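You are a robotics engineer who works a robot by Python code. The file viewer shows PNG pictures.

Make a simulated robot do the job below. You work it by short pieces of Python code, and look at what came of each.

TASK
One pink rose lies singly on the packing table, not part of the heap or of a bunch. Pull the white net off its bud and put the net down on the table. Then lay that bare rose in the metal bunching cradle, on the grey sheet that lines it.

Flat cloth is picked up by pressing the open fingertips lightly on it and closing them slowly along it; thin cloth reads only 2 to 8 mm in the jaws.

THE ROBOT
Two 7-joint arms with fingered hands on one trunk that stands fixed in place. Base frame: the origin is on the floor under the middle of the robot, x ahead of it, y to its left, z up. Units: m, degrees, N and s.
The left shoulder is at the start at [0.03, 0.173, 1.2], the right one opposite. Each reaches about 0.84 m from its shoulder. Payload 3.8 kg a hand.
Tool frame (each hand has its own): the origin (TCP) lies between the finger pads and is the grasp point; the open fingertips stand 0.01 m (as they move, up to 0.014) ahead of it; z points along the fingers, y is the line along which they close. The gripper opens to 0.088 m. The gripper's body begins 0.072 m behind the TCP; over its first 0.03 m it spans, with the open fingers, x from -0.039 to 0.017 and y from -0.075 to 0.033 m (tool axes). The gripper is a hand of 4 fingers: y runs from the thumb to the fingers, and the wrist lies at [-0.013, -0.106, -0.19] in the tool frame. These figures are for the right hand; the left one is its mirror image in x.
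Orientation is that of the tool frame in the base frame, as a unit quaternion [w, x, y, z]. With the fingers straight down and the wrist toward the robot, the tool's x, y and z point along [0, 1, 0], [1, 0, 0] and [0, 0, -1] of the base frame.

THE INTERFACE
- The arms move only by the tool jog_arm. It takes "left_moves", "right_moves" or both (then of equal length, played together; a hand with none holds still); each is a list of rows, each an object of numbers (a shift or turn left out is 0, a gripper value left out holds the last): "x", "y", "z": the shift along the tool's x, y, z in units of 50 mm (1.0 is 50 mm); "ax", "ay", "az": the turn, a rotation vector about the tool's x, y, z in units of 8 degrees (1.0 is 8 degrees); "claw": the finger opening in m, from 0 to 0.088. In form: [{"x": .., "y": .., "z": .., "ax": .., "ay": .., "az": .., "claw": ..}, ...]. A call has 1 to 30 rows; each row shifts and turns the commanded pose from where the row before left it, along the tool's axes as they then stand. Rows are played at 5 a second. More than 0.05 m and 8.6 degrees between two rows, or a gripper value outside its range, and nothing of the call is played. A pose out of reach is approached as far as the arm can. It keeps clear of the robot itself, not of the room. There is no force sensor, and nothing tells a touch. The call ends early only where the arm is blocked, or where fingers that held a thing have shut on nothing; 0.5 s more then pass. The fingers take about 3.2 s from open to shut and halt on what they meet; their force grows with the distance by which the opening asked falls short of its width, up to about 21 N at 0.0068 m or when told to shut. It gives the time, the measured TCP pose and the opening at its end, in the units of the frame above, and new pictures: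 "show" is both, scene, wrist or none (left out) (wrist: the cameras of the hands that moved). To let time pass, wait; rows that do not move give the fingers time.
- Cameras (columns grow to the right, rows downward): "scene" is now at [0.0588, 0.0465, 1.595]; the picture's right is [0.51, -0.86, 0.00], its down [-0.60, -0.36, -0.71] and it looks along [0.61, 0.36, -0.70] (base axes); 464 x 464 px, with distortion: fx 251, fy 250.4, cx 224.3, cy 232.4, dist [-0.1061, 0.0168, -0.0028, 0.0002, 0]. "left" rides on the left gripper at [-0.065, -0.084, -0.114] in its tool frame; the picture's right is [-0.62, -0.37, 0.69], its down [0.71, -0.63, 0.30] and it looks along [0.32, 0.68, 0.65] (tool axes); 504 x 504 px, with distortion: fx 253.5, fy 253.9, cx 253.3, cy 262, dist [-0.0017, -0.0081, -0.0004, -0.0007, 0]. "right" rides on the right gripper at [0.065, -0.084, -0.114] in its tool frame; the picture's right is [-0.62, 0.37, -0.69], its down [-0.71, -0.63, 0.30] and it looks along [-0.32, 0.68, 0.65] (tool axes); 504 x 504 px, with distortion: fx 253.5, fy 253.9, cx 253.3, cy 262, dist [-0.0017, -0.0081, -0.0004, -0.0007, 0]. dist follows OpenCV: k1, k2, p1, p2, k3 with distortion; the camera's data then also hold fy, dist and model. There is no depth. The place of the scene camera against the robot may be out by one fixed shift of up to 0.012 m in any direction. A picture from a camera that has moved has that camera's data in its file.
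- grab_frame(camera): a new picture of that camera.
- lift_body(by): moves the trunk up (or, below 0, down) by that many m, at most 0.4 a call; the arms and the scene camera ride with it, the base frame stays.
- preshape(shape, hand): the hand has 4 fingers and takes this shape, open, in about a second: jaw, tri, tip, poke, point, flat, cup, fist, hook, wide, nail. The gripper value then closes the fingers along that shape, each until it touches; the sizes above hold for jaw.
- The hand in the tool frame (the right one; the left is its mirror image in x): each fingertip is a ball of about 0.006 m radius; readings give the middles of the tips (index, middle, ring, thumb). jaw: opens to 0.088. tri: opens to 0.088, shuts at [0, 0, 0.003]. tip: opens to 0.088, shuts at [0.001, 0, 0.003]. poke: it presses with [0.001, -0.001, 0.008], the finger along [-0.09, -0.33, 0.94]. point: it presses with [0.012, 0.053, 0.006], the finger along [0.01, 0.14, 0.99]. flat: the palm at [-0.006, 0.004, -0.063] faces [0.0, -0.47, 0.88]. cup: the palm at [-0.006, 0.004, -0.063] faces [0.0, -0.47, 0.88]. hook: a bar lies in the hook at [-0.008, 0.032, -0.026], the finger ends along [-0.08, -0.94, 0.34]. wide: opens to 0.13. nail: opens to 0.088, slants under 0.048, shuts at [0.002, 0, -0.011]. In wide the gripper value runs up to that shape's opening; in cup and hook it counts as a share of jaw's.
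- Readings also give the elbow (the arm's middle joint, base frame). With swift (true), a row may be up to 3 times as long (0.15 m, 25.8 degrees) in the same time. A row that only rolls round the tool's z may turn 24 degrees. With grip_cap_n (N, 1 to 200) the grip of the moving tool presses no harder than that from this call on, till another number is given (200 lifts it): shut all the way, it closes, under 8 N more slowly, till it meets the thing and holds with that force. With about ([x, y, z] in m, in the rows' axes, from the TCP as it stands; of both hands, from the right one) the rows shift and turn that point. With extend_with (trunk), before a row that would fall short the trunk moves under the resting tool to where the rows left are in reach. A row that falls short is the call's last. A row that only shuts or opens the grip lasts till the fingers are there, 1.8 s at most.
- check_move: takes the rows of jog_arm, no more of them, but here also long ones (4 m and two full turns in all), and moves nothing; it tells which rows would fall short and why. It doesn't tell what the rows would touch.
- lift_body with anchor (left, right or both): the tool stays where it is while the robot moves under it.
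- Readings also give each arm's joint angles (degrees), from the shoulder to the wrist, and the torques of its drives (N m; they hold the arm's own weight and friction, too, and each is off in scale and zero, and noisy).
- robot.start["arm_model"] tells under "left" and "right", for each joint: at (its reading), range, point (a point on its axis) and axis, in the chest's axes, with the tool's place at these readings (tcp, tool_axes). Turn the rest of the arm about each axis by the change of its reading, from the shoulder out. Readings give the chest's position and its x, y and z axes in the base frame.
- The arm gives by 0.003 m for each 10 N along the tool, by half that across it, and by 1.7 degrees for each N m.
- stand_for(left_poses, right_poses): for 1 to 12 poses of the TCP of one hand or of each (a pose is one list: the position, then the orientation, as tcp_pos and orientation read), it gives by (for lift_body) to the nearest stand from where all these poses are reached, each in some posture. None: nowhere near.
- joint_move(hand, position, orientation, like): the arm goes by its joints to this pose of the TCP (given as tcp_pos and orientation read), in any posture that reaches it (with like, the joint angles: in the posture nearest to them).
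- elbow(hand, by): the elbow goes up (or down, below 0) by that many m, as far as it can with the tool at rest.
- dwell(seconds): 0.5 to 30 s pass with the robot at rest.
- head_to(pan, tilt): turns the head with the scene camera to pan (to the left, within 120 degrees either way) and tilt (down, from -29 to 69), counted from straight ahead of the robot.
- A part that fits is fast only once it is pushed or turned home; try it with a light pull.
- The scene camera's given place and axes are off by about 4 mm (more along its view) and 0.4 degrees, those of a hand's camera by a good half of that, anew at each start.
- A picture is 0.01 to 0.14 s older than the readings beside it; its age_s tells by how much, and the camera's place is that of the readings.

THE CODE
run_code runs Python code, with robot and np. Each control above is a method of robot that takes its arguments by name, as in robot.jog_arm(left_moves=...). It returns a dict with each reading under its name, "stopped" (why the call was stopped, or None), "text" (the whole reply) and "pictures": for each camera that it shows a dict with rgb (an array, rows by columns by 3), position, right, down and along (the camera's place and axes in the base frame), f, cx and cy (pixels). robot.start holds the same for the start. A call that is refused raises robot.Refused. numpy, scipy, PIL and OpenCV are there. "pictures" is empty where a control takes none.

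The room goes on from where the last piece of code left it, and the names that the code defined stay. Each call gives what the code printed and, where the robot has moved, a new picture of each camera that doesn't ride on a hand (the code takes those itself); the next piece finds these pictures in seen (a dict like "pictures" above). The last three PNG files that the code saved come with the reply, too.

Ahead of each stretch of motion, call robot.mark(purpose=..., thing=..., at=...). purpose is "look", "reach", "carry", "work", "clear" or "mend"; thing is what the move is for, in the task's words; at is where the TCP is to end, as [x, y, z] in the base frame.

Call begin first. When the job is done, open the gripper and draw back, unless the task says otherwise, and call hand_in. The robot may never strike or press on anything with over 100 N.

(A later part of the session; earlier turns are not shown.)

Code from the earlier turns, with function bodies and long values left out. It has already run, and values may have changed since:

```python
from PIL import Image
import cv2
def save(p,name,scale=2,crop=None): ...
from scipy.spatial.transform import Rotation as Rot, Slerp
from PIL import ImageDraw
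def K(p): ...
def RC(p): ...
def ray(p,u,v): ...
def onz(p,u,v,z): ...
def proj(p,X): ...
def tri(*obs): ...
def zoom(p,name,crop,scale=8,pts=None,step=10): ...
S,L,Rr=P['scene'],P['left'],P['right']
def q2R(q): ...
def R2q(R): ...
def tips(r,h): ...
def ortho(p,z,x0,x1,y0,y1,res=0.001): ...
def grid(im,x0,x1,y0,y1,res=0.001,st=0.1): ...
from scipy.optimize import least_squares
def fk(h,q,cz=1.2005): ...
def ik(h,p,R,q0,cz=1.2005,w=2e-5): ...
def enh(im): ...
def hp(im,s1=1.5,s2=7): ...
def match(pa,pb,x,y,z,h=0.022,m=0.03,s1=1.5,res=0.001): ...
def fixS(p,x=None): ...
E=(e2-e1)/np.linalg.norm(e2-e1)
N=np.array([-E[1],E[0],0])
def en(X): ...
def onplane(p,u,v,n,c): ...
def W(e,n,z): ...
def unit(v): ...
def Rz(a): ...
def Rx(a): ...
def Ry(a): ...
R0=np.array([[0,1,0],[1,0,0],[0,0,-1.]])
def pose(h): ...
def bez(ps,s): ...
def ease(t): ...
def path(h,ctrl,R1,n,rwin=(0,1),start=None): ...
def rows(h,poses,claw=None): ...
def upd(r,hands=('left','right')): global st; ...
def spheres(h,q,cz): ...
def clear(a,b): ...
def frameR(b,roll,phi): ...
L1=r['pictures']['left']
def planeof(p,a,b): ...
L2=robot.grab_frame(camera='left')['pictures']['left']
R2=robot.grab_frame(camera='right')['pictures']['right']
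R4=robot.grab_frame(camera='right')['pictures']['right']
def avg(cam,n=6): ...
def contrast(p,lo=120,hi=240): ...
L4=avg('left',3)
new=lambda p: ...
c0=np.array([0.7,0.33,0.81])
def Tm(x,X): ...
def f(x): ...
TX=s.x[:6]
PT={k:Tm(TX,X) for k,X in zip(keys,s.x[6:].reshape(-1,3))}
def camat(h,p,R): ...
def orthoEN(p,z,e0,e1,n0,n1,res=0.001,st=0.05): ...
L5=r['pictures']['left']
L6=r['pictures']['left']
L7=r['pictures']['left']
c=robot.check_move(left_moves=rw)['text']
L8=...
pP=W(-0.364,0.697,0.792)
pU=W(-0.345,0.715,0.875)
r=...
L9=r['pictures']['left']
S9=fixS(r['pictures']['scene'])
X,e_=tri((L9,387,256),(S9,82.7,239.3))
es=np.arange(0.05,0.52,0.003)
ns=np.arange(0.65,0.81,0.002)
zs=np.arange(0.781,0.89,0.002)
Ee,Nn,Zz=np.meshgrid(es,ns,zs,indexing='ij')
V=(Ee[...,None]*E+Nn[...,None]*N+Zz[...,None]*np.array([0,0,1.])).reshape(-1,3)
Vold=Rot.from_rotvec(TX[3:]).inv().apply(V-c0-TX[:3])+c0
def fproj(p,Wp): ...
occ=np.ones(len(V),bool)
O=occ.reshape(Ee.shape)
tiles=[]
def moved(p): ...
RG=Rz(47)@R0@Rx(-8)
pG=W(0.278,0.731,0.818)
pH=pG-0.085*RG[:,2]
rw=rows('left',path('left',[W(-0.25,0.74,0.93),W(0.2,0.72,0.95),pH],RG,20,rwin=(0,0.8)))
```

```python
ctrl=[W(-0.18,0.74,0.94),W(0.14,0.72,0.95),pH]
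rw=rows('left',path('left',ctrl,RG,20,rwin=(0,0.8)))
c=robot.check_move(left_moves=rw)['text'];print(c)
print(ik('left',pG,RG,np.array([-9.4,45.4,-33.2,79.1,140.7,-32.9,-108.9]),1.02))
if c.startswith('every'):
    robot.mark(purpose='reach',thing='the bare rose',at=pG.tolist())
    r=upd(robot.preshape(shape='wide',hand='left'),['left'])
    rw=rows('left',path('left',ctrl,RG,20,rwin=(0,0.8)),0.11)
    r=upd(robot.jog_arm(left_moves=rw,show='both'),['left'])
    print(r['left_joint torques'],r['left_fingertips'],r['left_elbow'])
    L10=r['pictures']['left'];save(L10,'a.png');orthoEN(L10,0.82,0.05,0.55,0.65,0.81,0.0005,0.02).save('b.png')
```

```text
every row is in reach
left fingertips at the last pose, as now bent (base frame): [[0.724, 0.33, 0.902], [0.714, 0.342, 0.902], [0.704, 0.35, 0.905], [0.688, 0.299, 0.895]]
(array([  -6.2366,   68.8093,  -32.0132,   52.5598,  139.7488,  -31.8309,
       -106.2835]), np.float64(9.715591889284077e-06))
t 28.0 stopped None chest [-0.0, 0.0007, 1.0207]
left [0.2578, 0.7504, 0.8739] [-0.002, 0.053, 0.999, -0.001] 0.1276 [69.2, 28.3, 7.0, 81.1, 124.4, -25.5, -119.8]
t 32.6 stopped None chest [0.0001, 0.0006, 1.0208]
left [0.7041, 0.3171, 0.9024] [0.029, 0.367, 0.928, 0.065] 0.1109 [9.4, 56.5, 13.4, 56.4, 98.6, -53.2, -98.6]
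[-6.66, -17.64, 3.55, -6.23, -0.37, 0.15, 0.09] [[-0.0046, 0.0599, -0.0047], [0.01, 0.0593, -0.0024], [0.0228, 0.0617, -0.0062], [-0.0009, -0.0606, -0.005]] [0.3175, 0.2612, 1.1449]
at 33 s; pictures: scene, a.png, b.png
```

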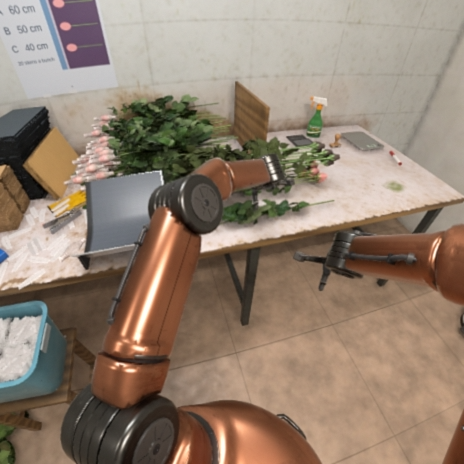

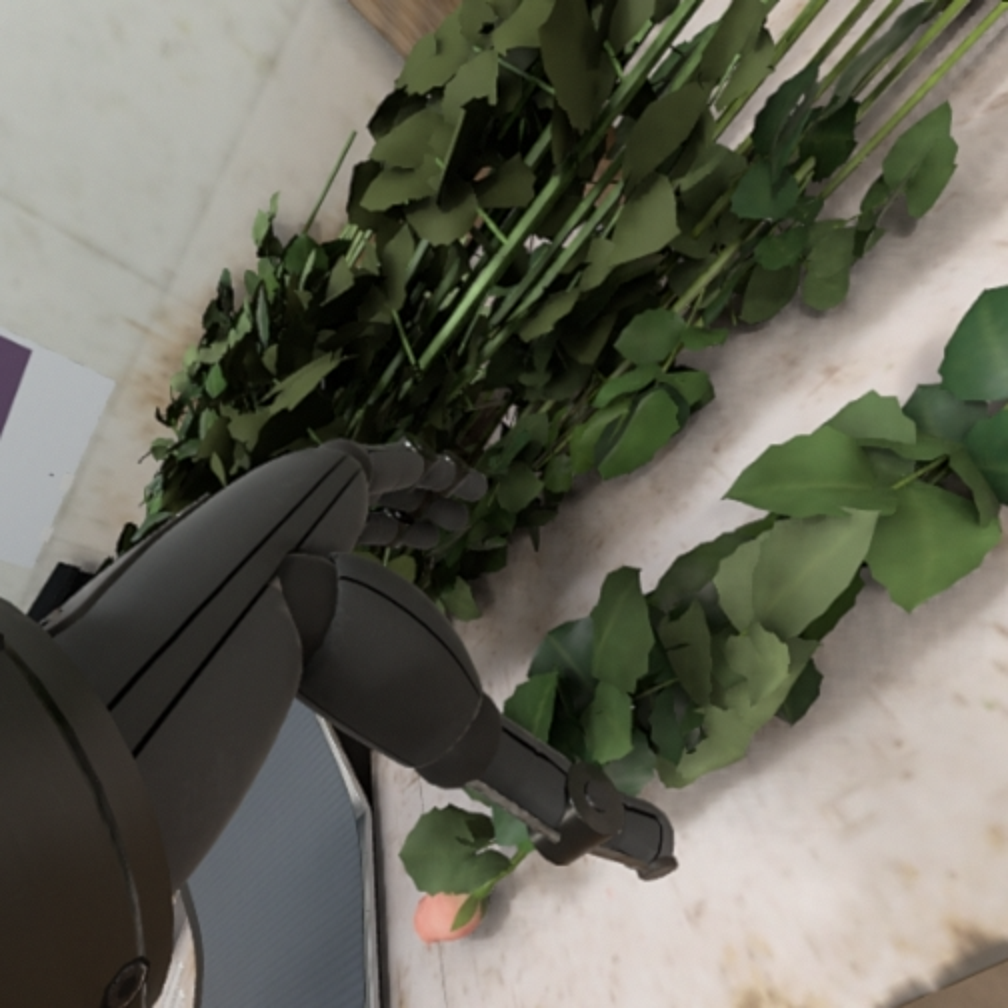

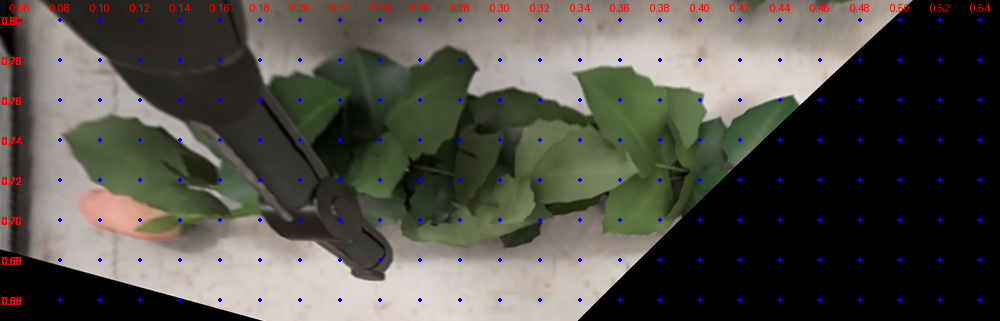

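```python
RG=Rz(46)@R0@Rx(-15);pG=W(0.285,0.729,0.828)
robot.mark(purpose='reach',thing='the bare rose',at=pG.tolist())
r=upd(robot.jog_arm(left_moves=rows('left',path('left',[pG-0.035*RG[:,2],pG],RG,9,rwin=(0,0.6))),show='both'),['left'])
print(pG,r['left_joint torques'],r['left_fingertips'],r['left_elbow'])
L11=r['pictures']['left'];save(L11,'a.png')
R11=robot.grab_frame(camera='right')['pictures']['right'];zoom(R11,'c.png',(80,0,320,140),4)
zoom(r['pictures']['scene'],'b.png',(190,160,350,260),6)
```

```text
t 34.8 stopped None chest [0.0002, 0.0006, 1.0208]
left [0.7164, 0.3187, 0.828] [0.045, 0.367, 0.921, 0.122] 0.1109 [8.2, 64.1, 6.1, 58.4, 85.1, -47.1, -81.4]
[0.7153 0.3178 0.828 ] [-6.64, -18.43, 3.11, -5.91, -0.52, 0.03, 0.16] [[-0.0046, 0.0599, -0.0047], [0.01, 0.0593, -0.0024], [0.0228, 0.0617, -0.0062], [-0.0009, -0.0606, -0.005]] [0.3337, 0.2485, 1.1112]
at 35 s; pictures: scene, a.png, c.png, b.png
```

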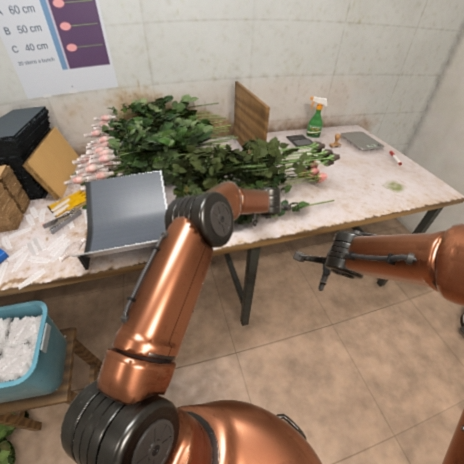

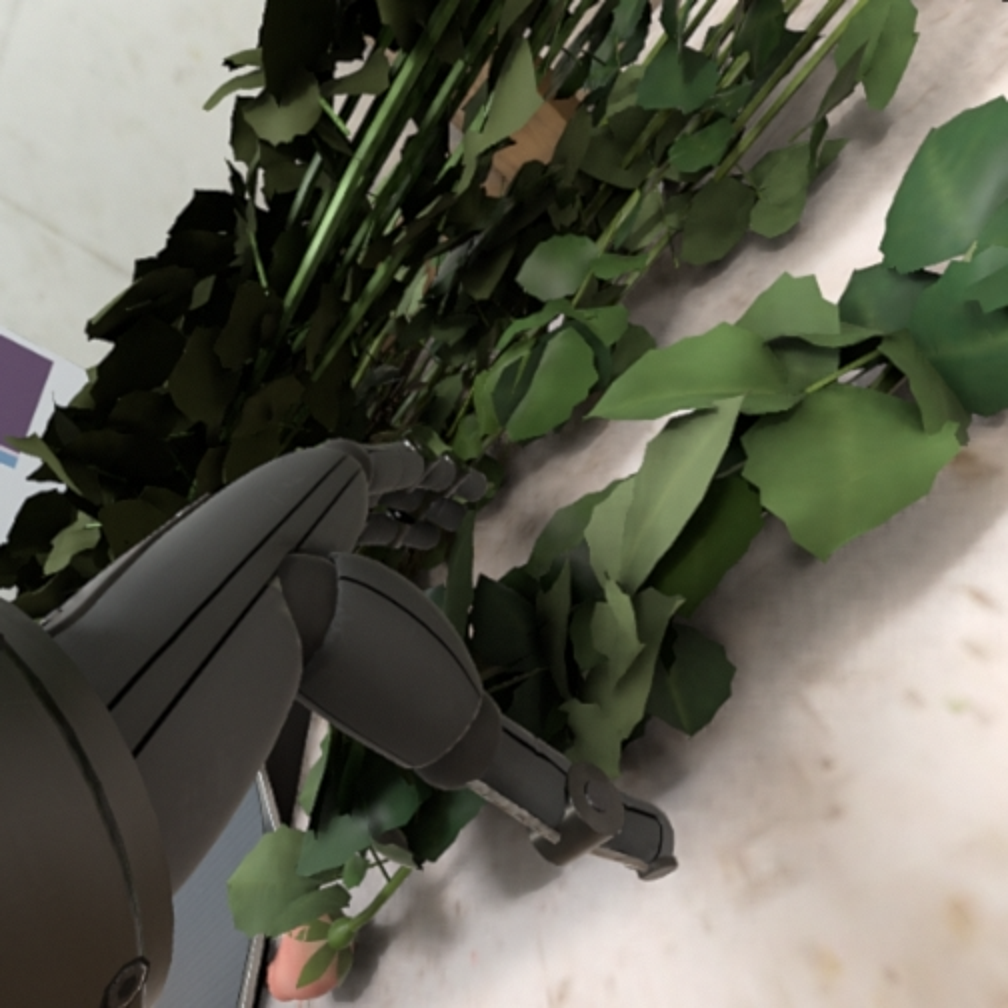

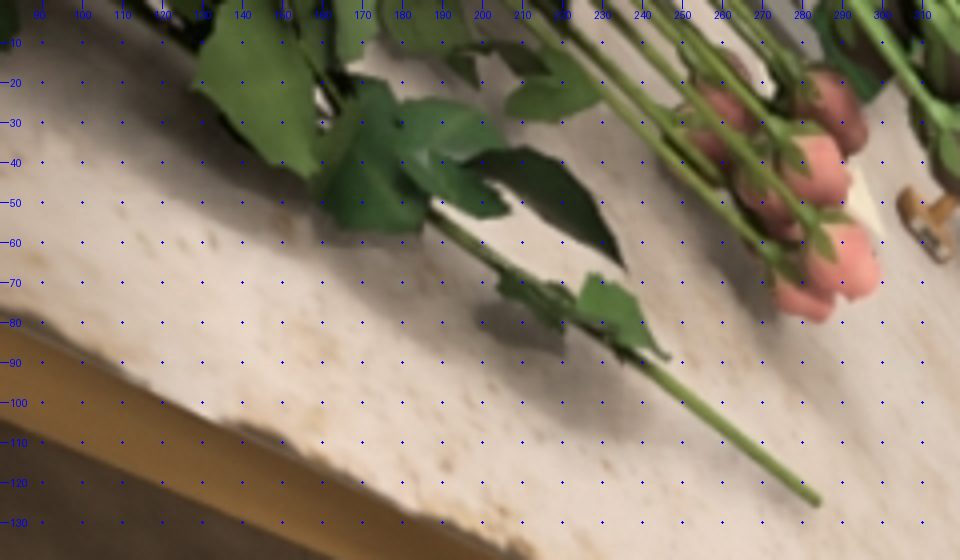

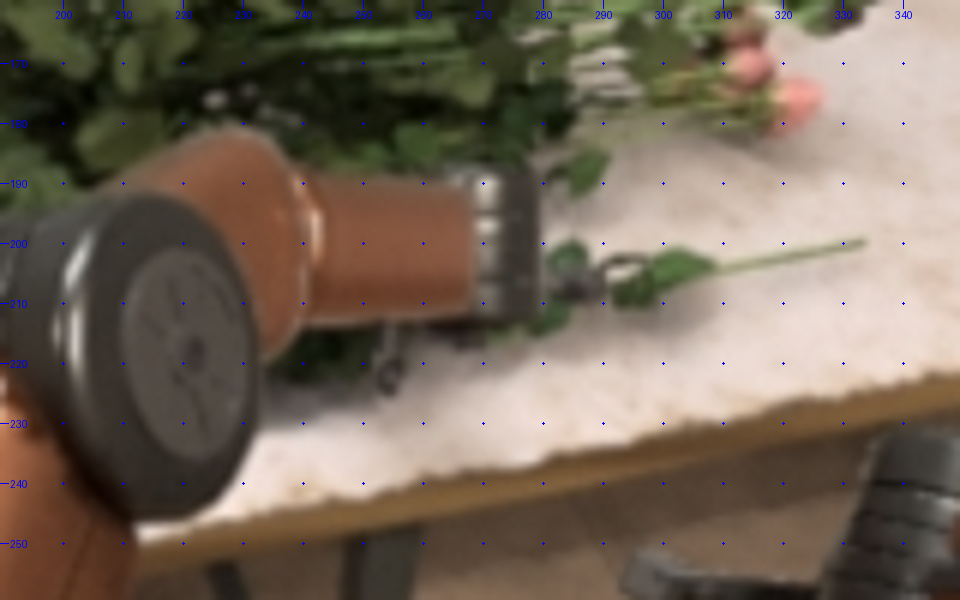

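```python
robot.mark(purpose='reach',thing='the bare rose',at=pG.tolist())
r=upd(robot.jog_arm(left_moves=[{'claw':0.0},{'claw':0.0}],grip_cap_n=8,show='both'),['left'])
print(r['left_joint torques'],r['left_fingertips'])
L12=r['pictures']['left'];save(L12,'a.png')
R12=robot.grab_frame(camera='right')['pictures']['right'];zoom(R12,'c.png',(80,0,360,180),3.5)
```

```text
t 39.5 stopped None chest [0.0001, 0.0006, 1.0208]
left [0.7163, 0.3187, 0.828] [0.045, 0.367, 0.921, 0.122] 0.0461 [8.2, 64.0, 6.1, 58.5, 85.1, -47.0, -81.3]
[-6.76, -18.12, 3.29, -6.17, -0.32, -0.05, 0.13] [[-0.0066, 0.0023, 0.0033], [0.0095, 0.0014, 0.0025], [0.0236, 0.0001, 0.0003], [-0.001, -0.0507, -0.0005]]
at 40 s; pictures: scene, a.png, c.png
```

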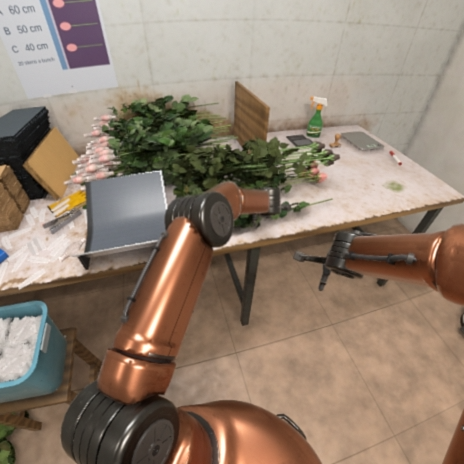

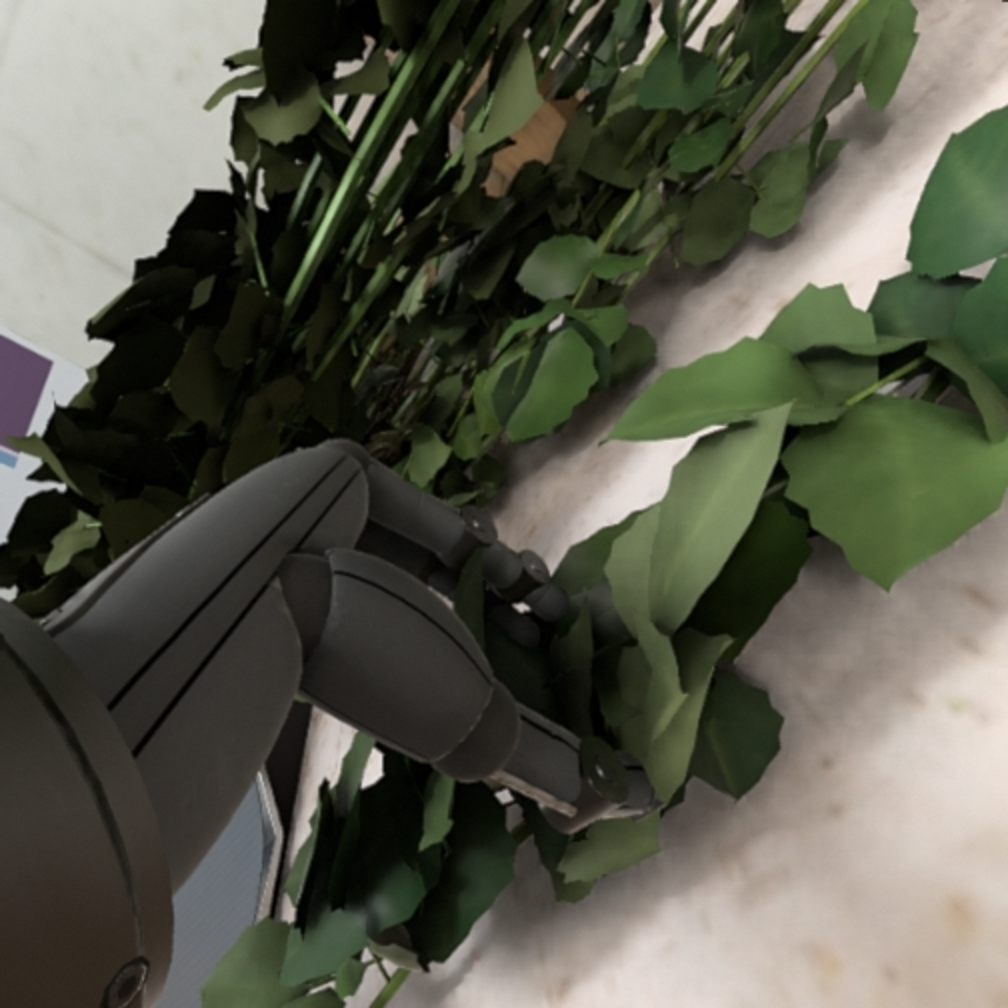

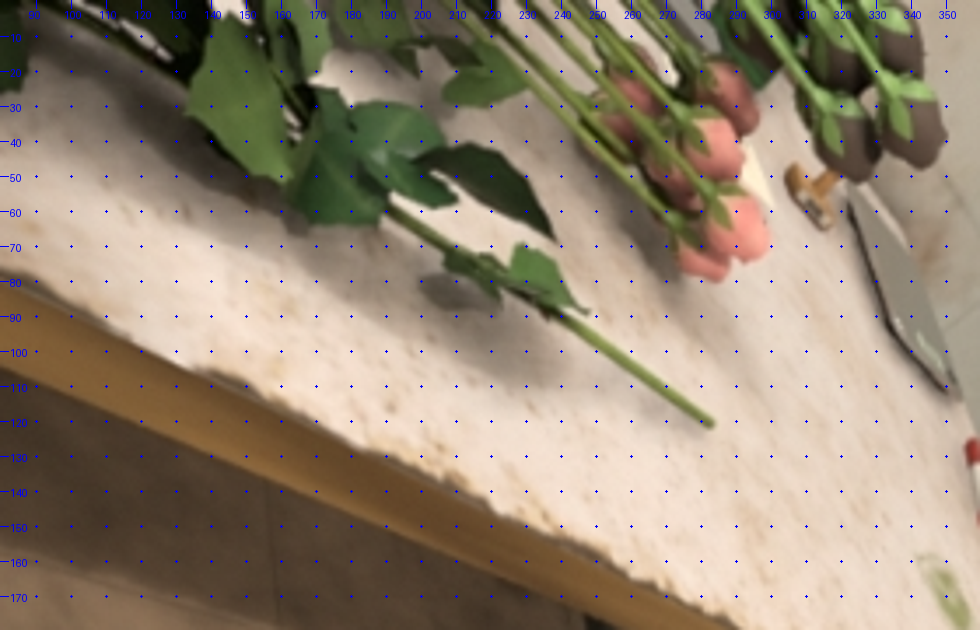

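```python
p0,Ra=pose('left')
robot.mark(purpose='carry',thing='the bare rose',at=W(-0.06,0.78,0.834).tolist())
r=upd(robot.jog_arm(left_moves=rows('left',path('left',[p0+[0,0,0.03],p0+[0,0,0.04]+0.025*N-0.02*E],Rz(-5)@Ra,8,rwin=(0.3,1))),show='both'),['left'])
print(r['left_joint torques'],r['left_fingertips'])
L13=r['pictures']['left'];save(L13,'a.png');S13=fixS(r['pictures']['scene'])
R13=robot.grab_frame(camera='right')['pictures']['right'];zoom(R13,'c.png',(80,0,360,180),3.5)
zoom(S13,'b.png',(190,160,350,260),6)
```

```text
t 41.5 stopped None chest [0.0002, 0.0005, 1.0208]
left [0.7193, 0.3496, 0.8659] [0.049, 0.408, 0.904, 0.12] 0.0425 [11.9, 58.7, 8.3, 59.3, 87.3, -41.8, -91.1]
[-6.35, -17.85, 3.52, -6.83, -0.41, 0.09, 0.12] [[-0.0042, 0.0018, 0.0029], [0.0096, 0.0011, 0.0027], [0.0219, 0.0004, 0.0005], [0.0004, -0.0509, 0.0004]]
at 42 s; pictures: scene, a.png, c.png, b.png
```

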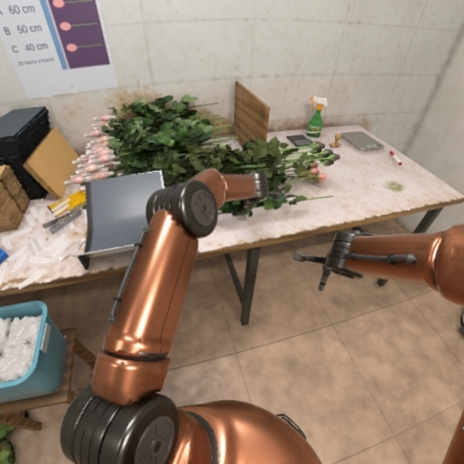

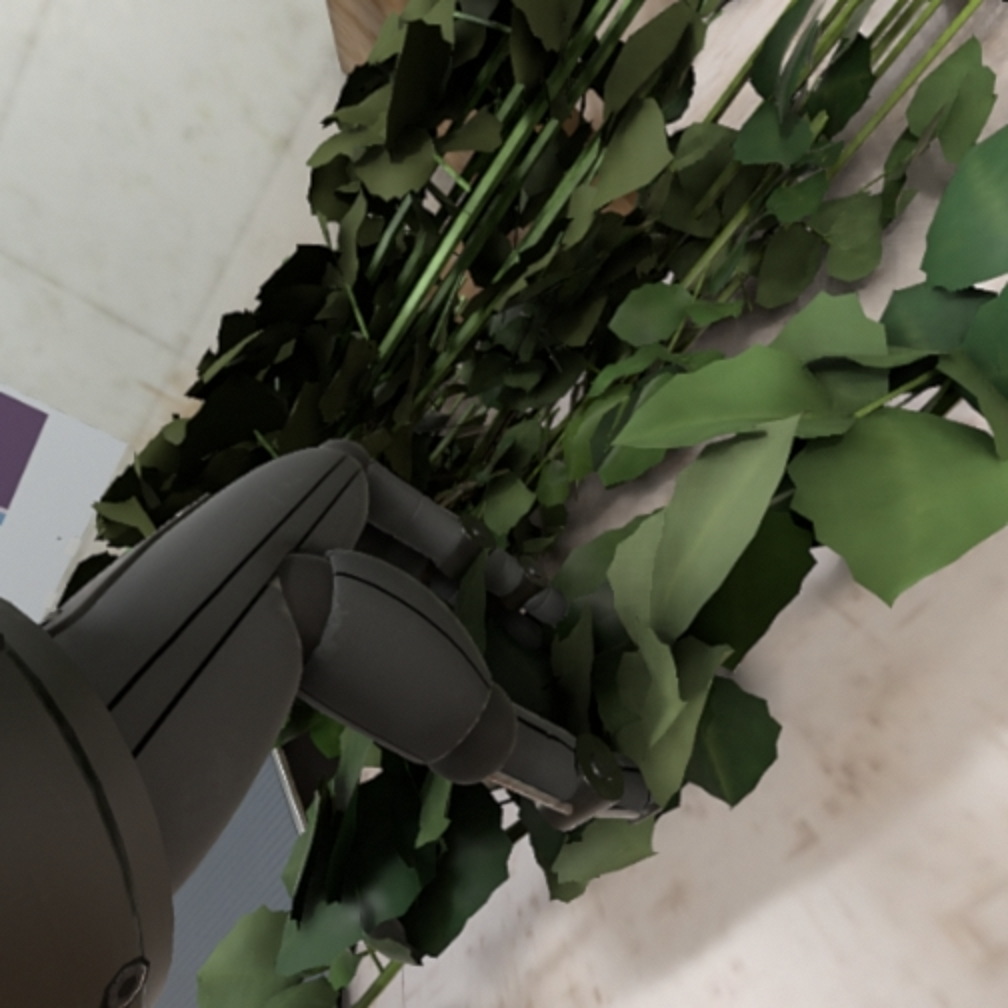

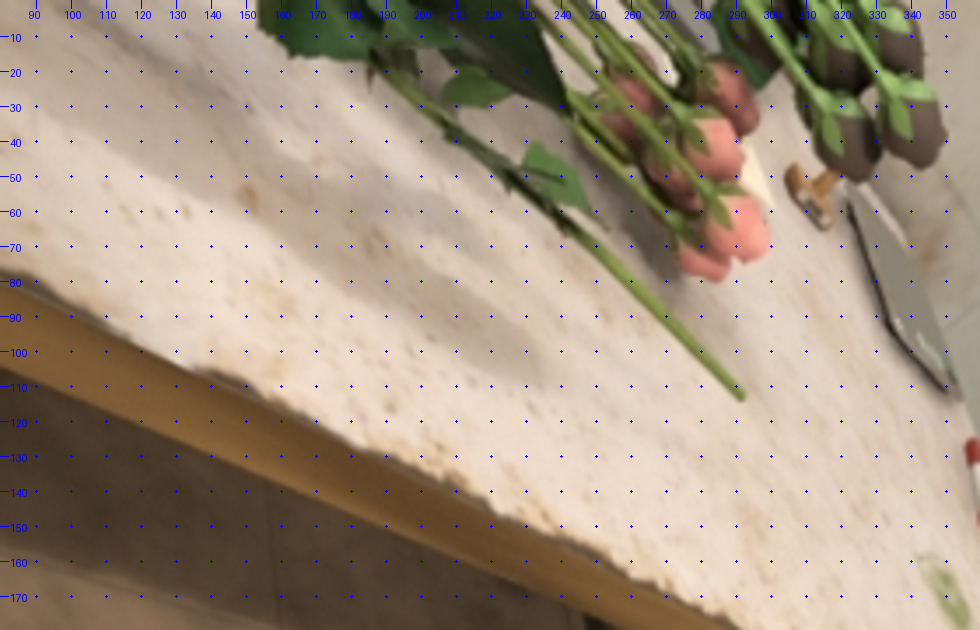

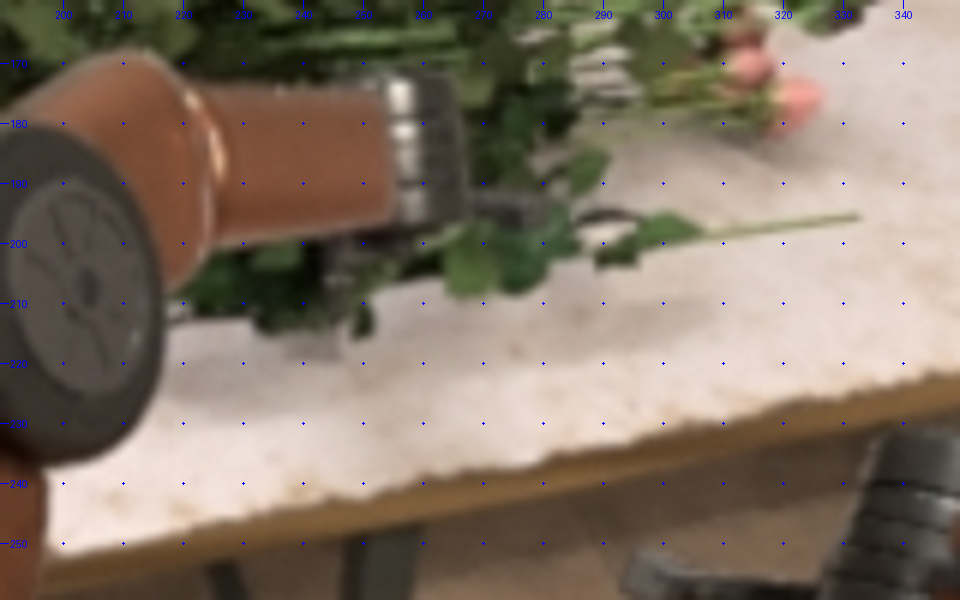

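```python
G={'tip3':[(L10,361,248.5),(L11,292,208.5),(L4,453,87.5)],'tip2':[(L10,439,256),(L11,371.5,198),(moved(Rr),94,105)],'nb':[(L10,454,306.5),(L11,412,281),(R4,157.5,44)],
'dk':[(L10,396,362.5),(L11,345.5,368),(L4,486,215)],'sp':[(L10,199.5,426.5),(L11,113.5,441.5),(L5,321.5,176)],'bud':[(L10,222,458),(L11,153,478),(L5,341,257),(L6,327,248)],'budtip':[(L6,297,277),(L7,490,122),(L5,320,284)]}
Q={}
for k in G: Q[k],e_=tri(*G[k]);print(k,en(Q[k]),e_)
Q['end']=PT['end'];Q['f7']=PT['f7'];Q['j1']=np.array([0.6176,0.3955,0.8015])
def fitpose(ob,x0):
    f=lambda x:np.concatenate([proj(p,Tm(x,Q[k]))[0]-[u,v] for k,p,u,v in ob])
    s=least_squares(f,x0,loss='soft_l1',x_scale=0.01);print('res',s.fun.round(1),s.x[:3],np.degrees(en(s.x[3:])));return s.x
x13=fitpose([('tip3',L13,305.5,222),('tip2',L13,400,207),('nb',L13,445.5,303),('dk',L13,366,403.5),('sp',L13,98,487),('end',R13,291.7,114),('end',S13,333,195.5),('f7',R13,241,32)],np.array([0,0,0.04,0,0,0.]))
p0,Ra=pose('left');QT={k:Ra.T@(Tm(x13,Q[k])-p0) for k in Q}
for k in Q: print(k,en(Tm(x13,Q[k])),'dz',round(Tm(x13,Q[k])[2]-Q[k][2],4))
print('tcp',en(p0))
```

```text
tip3 [0.3387 0.7469 0.852 ] [0.0005, 0.0005, 0.0004]
tip2 [0.3642 0.7106 0.8463] [0.0015, 0.0005, 0.002]
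nb [0.3596 0.6868 0.8193] [0.0106, 0.0086, 0.0189]
dk [0.2954 0.6955 0.7905] [0.0006, 0.0007, 0.0002]
sp [0.1245 0.7231 0.8505] [0.0009, 0.001, 0.0007]
bud [0.0955 0.7099 0.8037] [0.002, 0.0018, 0.0012, 0.0011]
budtip [0.0728 0.7127 0.802 ] [0.0011, 0.0029, 0.0019]
res [-2.2  1.  -0.7  6.1 33.3 -7.7  0.1 -0.1 -0.3 -0.7 -0.3 -0.8 -0.3  0.1
  0.7  4. ] [-0.0117  0.0174  0.0386] [-1.5788  1.1177 -1.6595]
tip3 [0.3195 0.7501 0.8886] dz 0.0366
tip2 [0.3438 0.7128 0.8834] dz 0.0371
nb [0.338  0.6885 0.8572] dz 0.0379
dk [0.2735 0.6983 0.8294] dz 0.0389
sp [0.1048 0.7325 0.8919] dz 0.0414
bud [0.0744 0.7188 0.846 ] dz 0.0423
budtip [0.0518 0.7223 0.8447] dz 0.0427
end [0.6403 0.7376 0.8186] dz 0.0305
f7 [0.4661 0.7164 0.8644] dz 0.0346
j1 [0.1399 0.7225 0.8424] dz 0.0409
tcp [0.2655 0.7544 0.8659]
at 42 s; pictures: none, as the robot has not moved
```

```python
X,e_=tri((L7,427,278),(L2,229,408),(L1,313,400));print('floor corner',en(X),e_)
RF=Rot.from_rotvec(np.radians(-0.7)*N).as_matrix()@Rz(-9.3)@Ra
pF=W(-0.248,0.789,0)-RF@QT['bud'];pF[2]=0.838
for k in Q: print(k,en(pF+RF@QT[k]),round((pF+RF@QT[k])[2]-Q[k][2],4))
print(en(pF))
rw=rows('left',path('left',[W(0.12,0.765,0.872),W(-0.04,0.785,0.872),pF+[0,0,0.02],pF],RF,17,rwin=(0,0.75)))
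c=robot.check_move(left_moves=rw)['text'];print(c)
if c.startswith('every') and X[2]<0.789:
    robot.mark(purpose='carry',thing='the bare rose',at=pF.tolist())
    r=upd(robot.jog_arm(left_moves=rw,show='both'),['left'])
    print(r['left_joint torques'],r['left_fingertips'])
    L14=r['pictures']['left'];save(L14,'a.png');S14=fixS(r['pictures']['scene']);zoom(S14,'b.png',(60,160,280,280),5)
```

```text
floor corner [0.002  0.6849 0.7888] [0.0021, 0.0009, 0.0018]
tip3 [-0.0016  0.7802  0.8614] 0.0094
tip2 [0.0164 0.7395 0.8564] 0.0101
nb [0.0071 0.7164 0.8301] 0.0108
dk [-0.0547  0.7365  0.8015] 0.011
sp [-0.2164  0.7975  0.862 ] 0.0115
bud [-0.248   0.789   0.8158] 0.012
budtip [-0.2697  0.7961  0.8142] 0.0121
end [0.3138 0.7161 0.7952] 0.0071
f7 [0.1378 0.7233 0.8388] 0.009
j1 [-0.1827  0.7821  0.8129] 0.0114
[-0.054   0.7932  0.838 ]
every row is in reach
left fingertips at the last pose, as now bent (base frame): [[0.525, 0.6, 0.837], [0.517, 0.612, 0.836], [0.509, 0.623, 0.838], [0.478, 0.576, 0.825]]
t 45.3 stopped None chest [-0.0002, 0.0003, 1.0208]
left [0.5207, 0.603, 0.8414] [0.067, 0.478, 0.868, 0.116] 0.0428 [55.9, 39.1, 17.7, 85.0, 32.6, -9.1, -60.6]
[-3.25, -15.56, 2.95, -5.02, 0.02, -0.15, 0.09] [[-0.0044, 0.0024, 0.004], [0.0087, 0.0022, 0.0029], [0.0219, 0.0004, 0.0005], [0.0004, -0.0509, 0.0004]]
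at 46 s; pictures: scene, a.png, b.png
```

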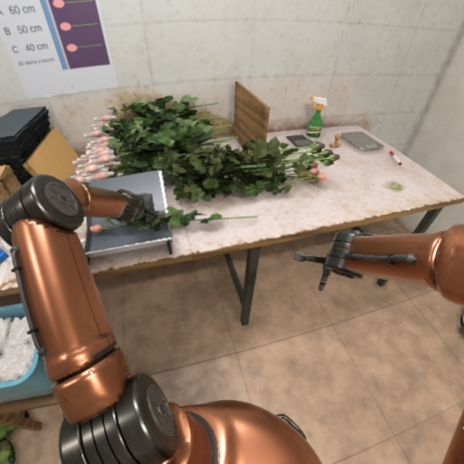

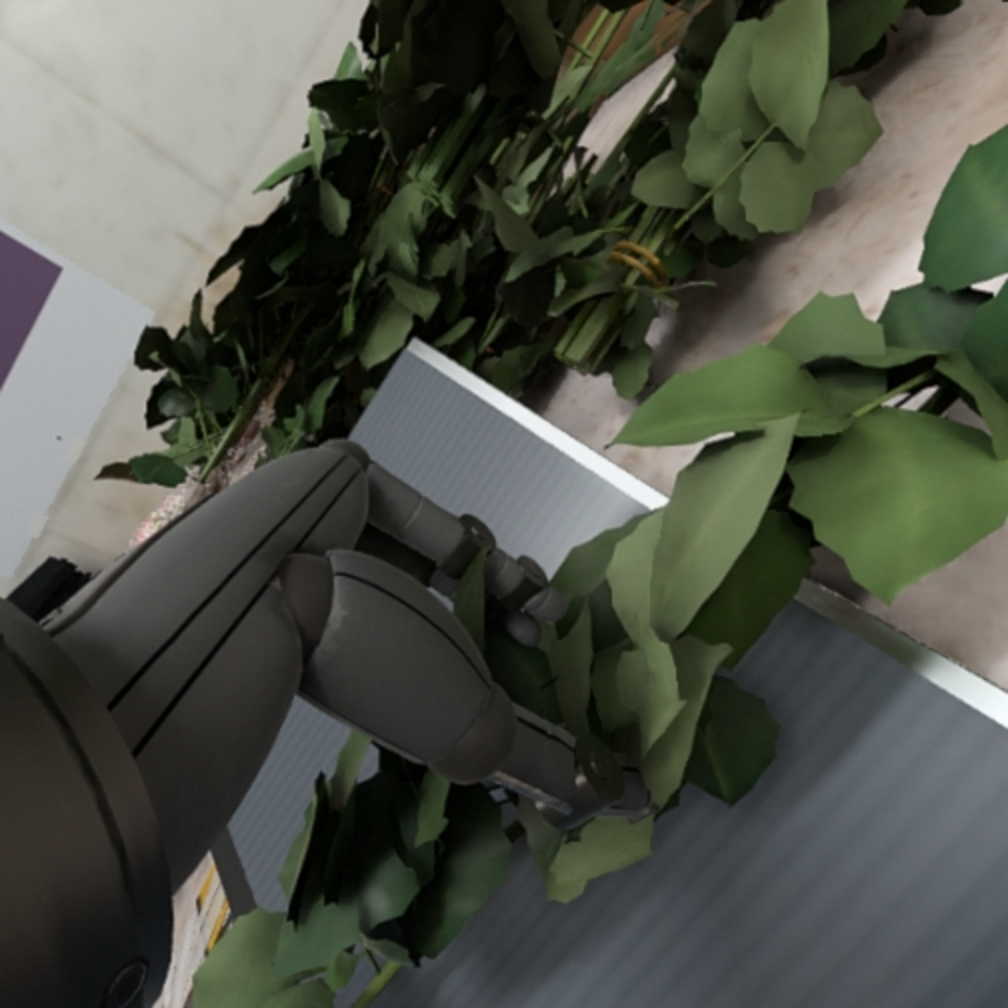

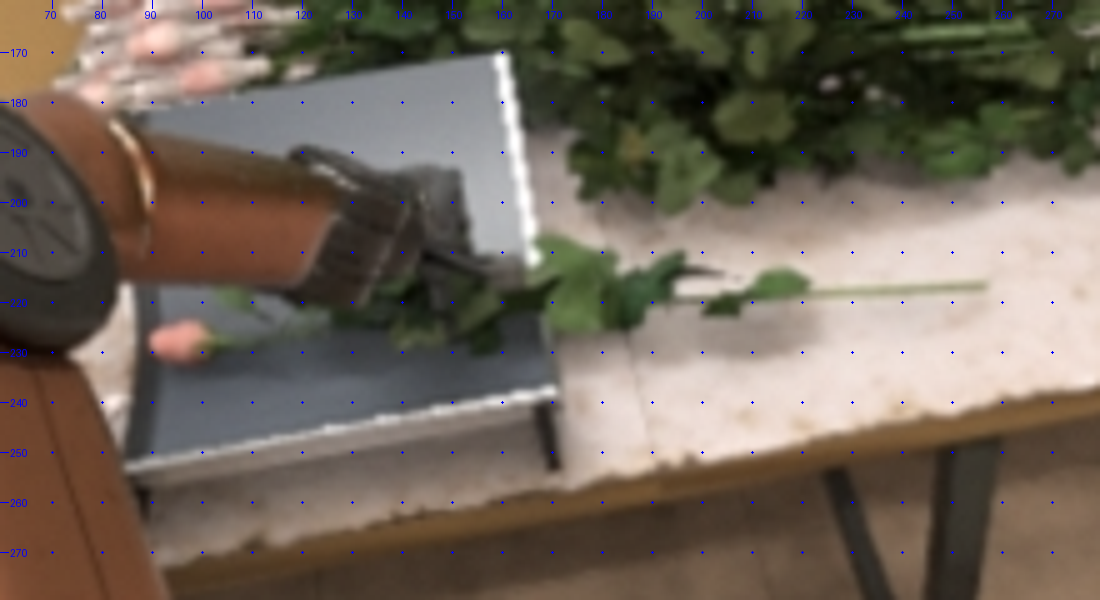

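```python
p0,Ra=pose('left');pF=p0+[0,0,-0.007]
robot.mark(purpose='carry',thing='the bare rose',at=pF.tolist())
r=upd(robot.jog_arm(left_moves=rows('left',path('left',[pF],None,3)),show='wrist'),['left'])
print(r['left_joint torques'],r['left_fingertips']);L15=r['pictures']['left'];save(L15,'c.png',1.5)
robot.mark(purpose='clear',thing='the bare rose',at=(pF-0.14*Ra[:,2]).tolist())
r=upd(robot.jog_arm(left_moves=[{'claw':0.128},{'claw':0.128}],show='both'),['left'])
print(r['left_joint torques'],r['left_fingertips'])
L16=r['pictures']['left'];save(L16,'a.png');S16=fixS(r['pictures']['scene']);zoom(S16,'b.png',(60,160,280,280),5)
```

```text
t 46.4 stopped None chest [-0.0004, -0.0017, 1.0209]
left [0.5199, 0.6019, 0.8392] [0.066, 0.48, 0.867, 0.116] 0.0439 [56.5, 39.5, 18.4, 85.0, 31.8, -9.2, -60.6]
[-1.78, -9.13, 1.16, -2.26, 0.05, 0.11, -0.01] [[-0.005, 0.0008, 0.0027], [0.0091, 0.0008, 0.0026], [0.0219, 0.0004, 0.0005], [0.0004, -0.0509, 0.0004]]
t 48.1 stopped None chest [-0.0, 0.0003, 1.02]
left [0.5206, 0.6031, 0.8312] [0.067, 0.481, 0.867, 0.116] 0.1284 [57.6, 40.6, 19.9, 84.8, 30.5, -9.9, -60.5]
[-3.72, -17.04, 4.48, -5.41, -0.08, -0.27, 0.15] [[-0.0051, 0.0691, -0.0109], [0.0082, 0.07, -0.0095], [0.0232, 0.0713, -0.0126], [-0.0009, -0.0709, -0.0127]]
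at 48 s; pictures: scene, c.png, a.png, b.png
```

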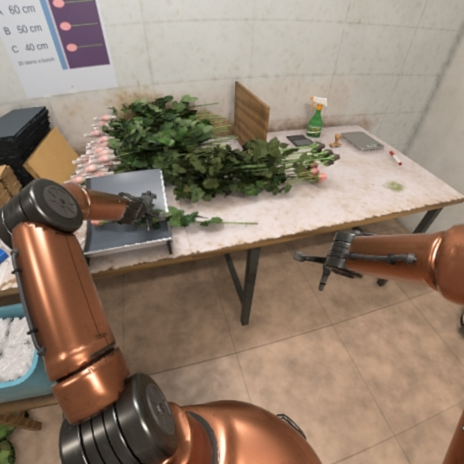

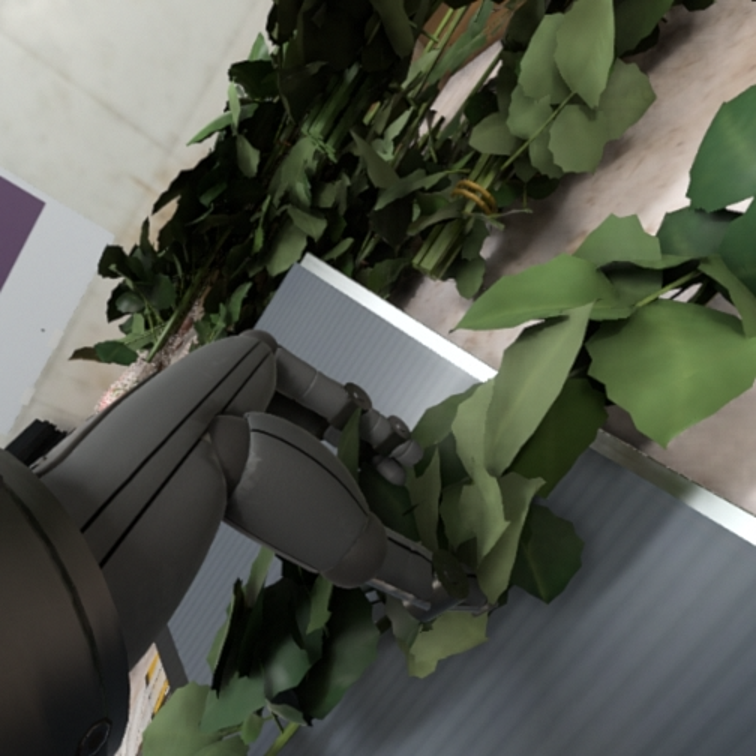

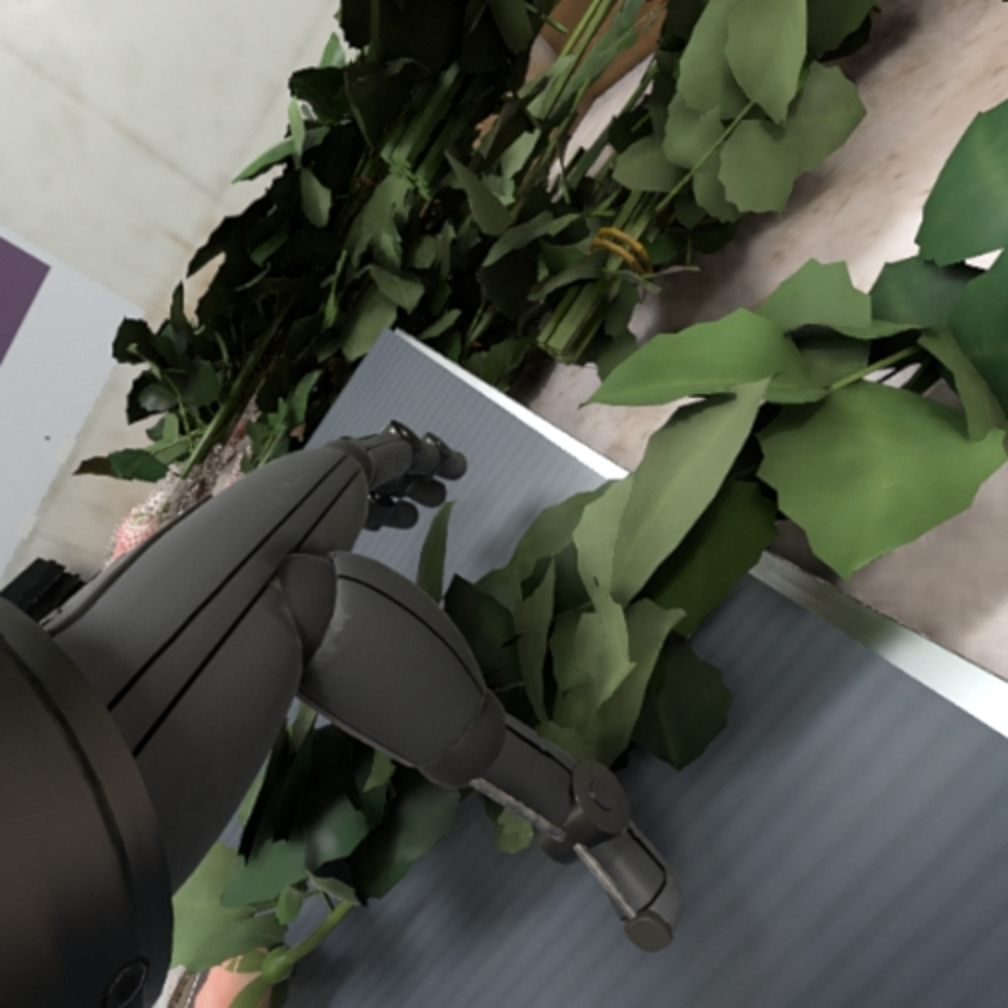

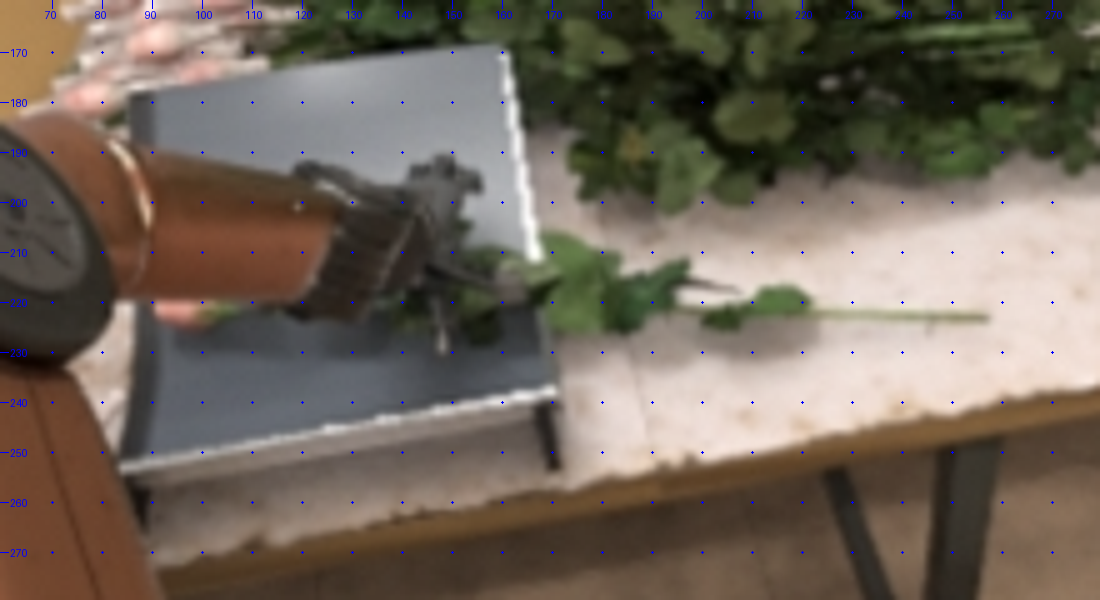

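```python
p0,Ra=pose('left');pU=p0-0.13*Ra[:,2]
robot.mark(purpose='clear',thing='the bare rose',at=pU.tolist())
r=upd(robot.jog_arm(left_moves=rows('left',path('left',[pU],None,9)),show='both'),['left'])
print(r['left_joint torques'])
L17=r['pictures']['left'];save(L17,'a.png');S17=fixS(r['pictures']['scene']);zoom(S17,'b.png',(60,160,280,280),5)
orthoEN(L17,0.80,-0.4,0.2,0.6,1.0,0.0006).save('c.png')
```

```text
t 50.3 stopped None chest [-0.0001, 0.0002, 1.02]
left [0.4913, 0.5853, 0.9577] [0.067, 0.481, 0.867, 0.117] 0.1278 [37.4, 21.0, -5.6, 92.3, 38.9, 2.9, -56.0]
[-3.59, -14.16, 2.66, -6.43, -0.02, -0.29, 0.15]
at 50 s; pictures: scene, a.png, b.png, c.png
```

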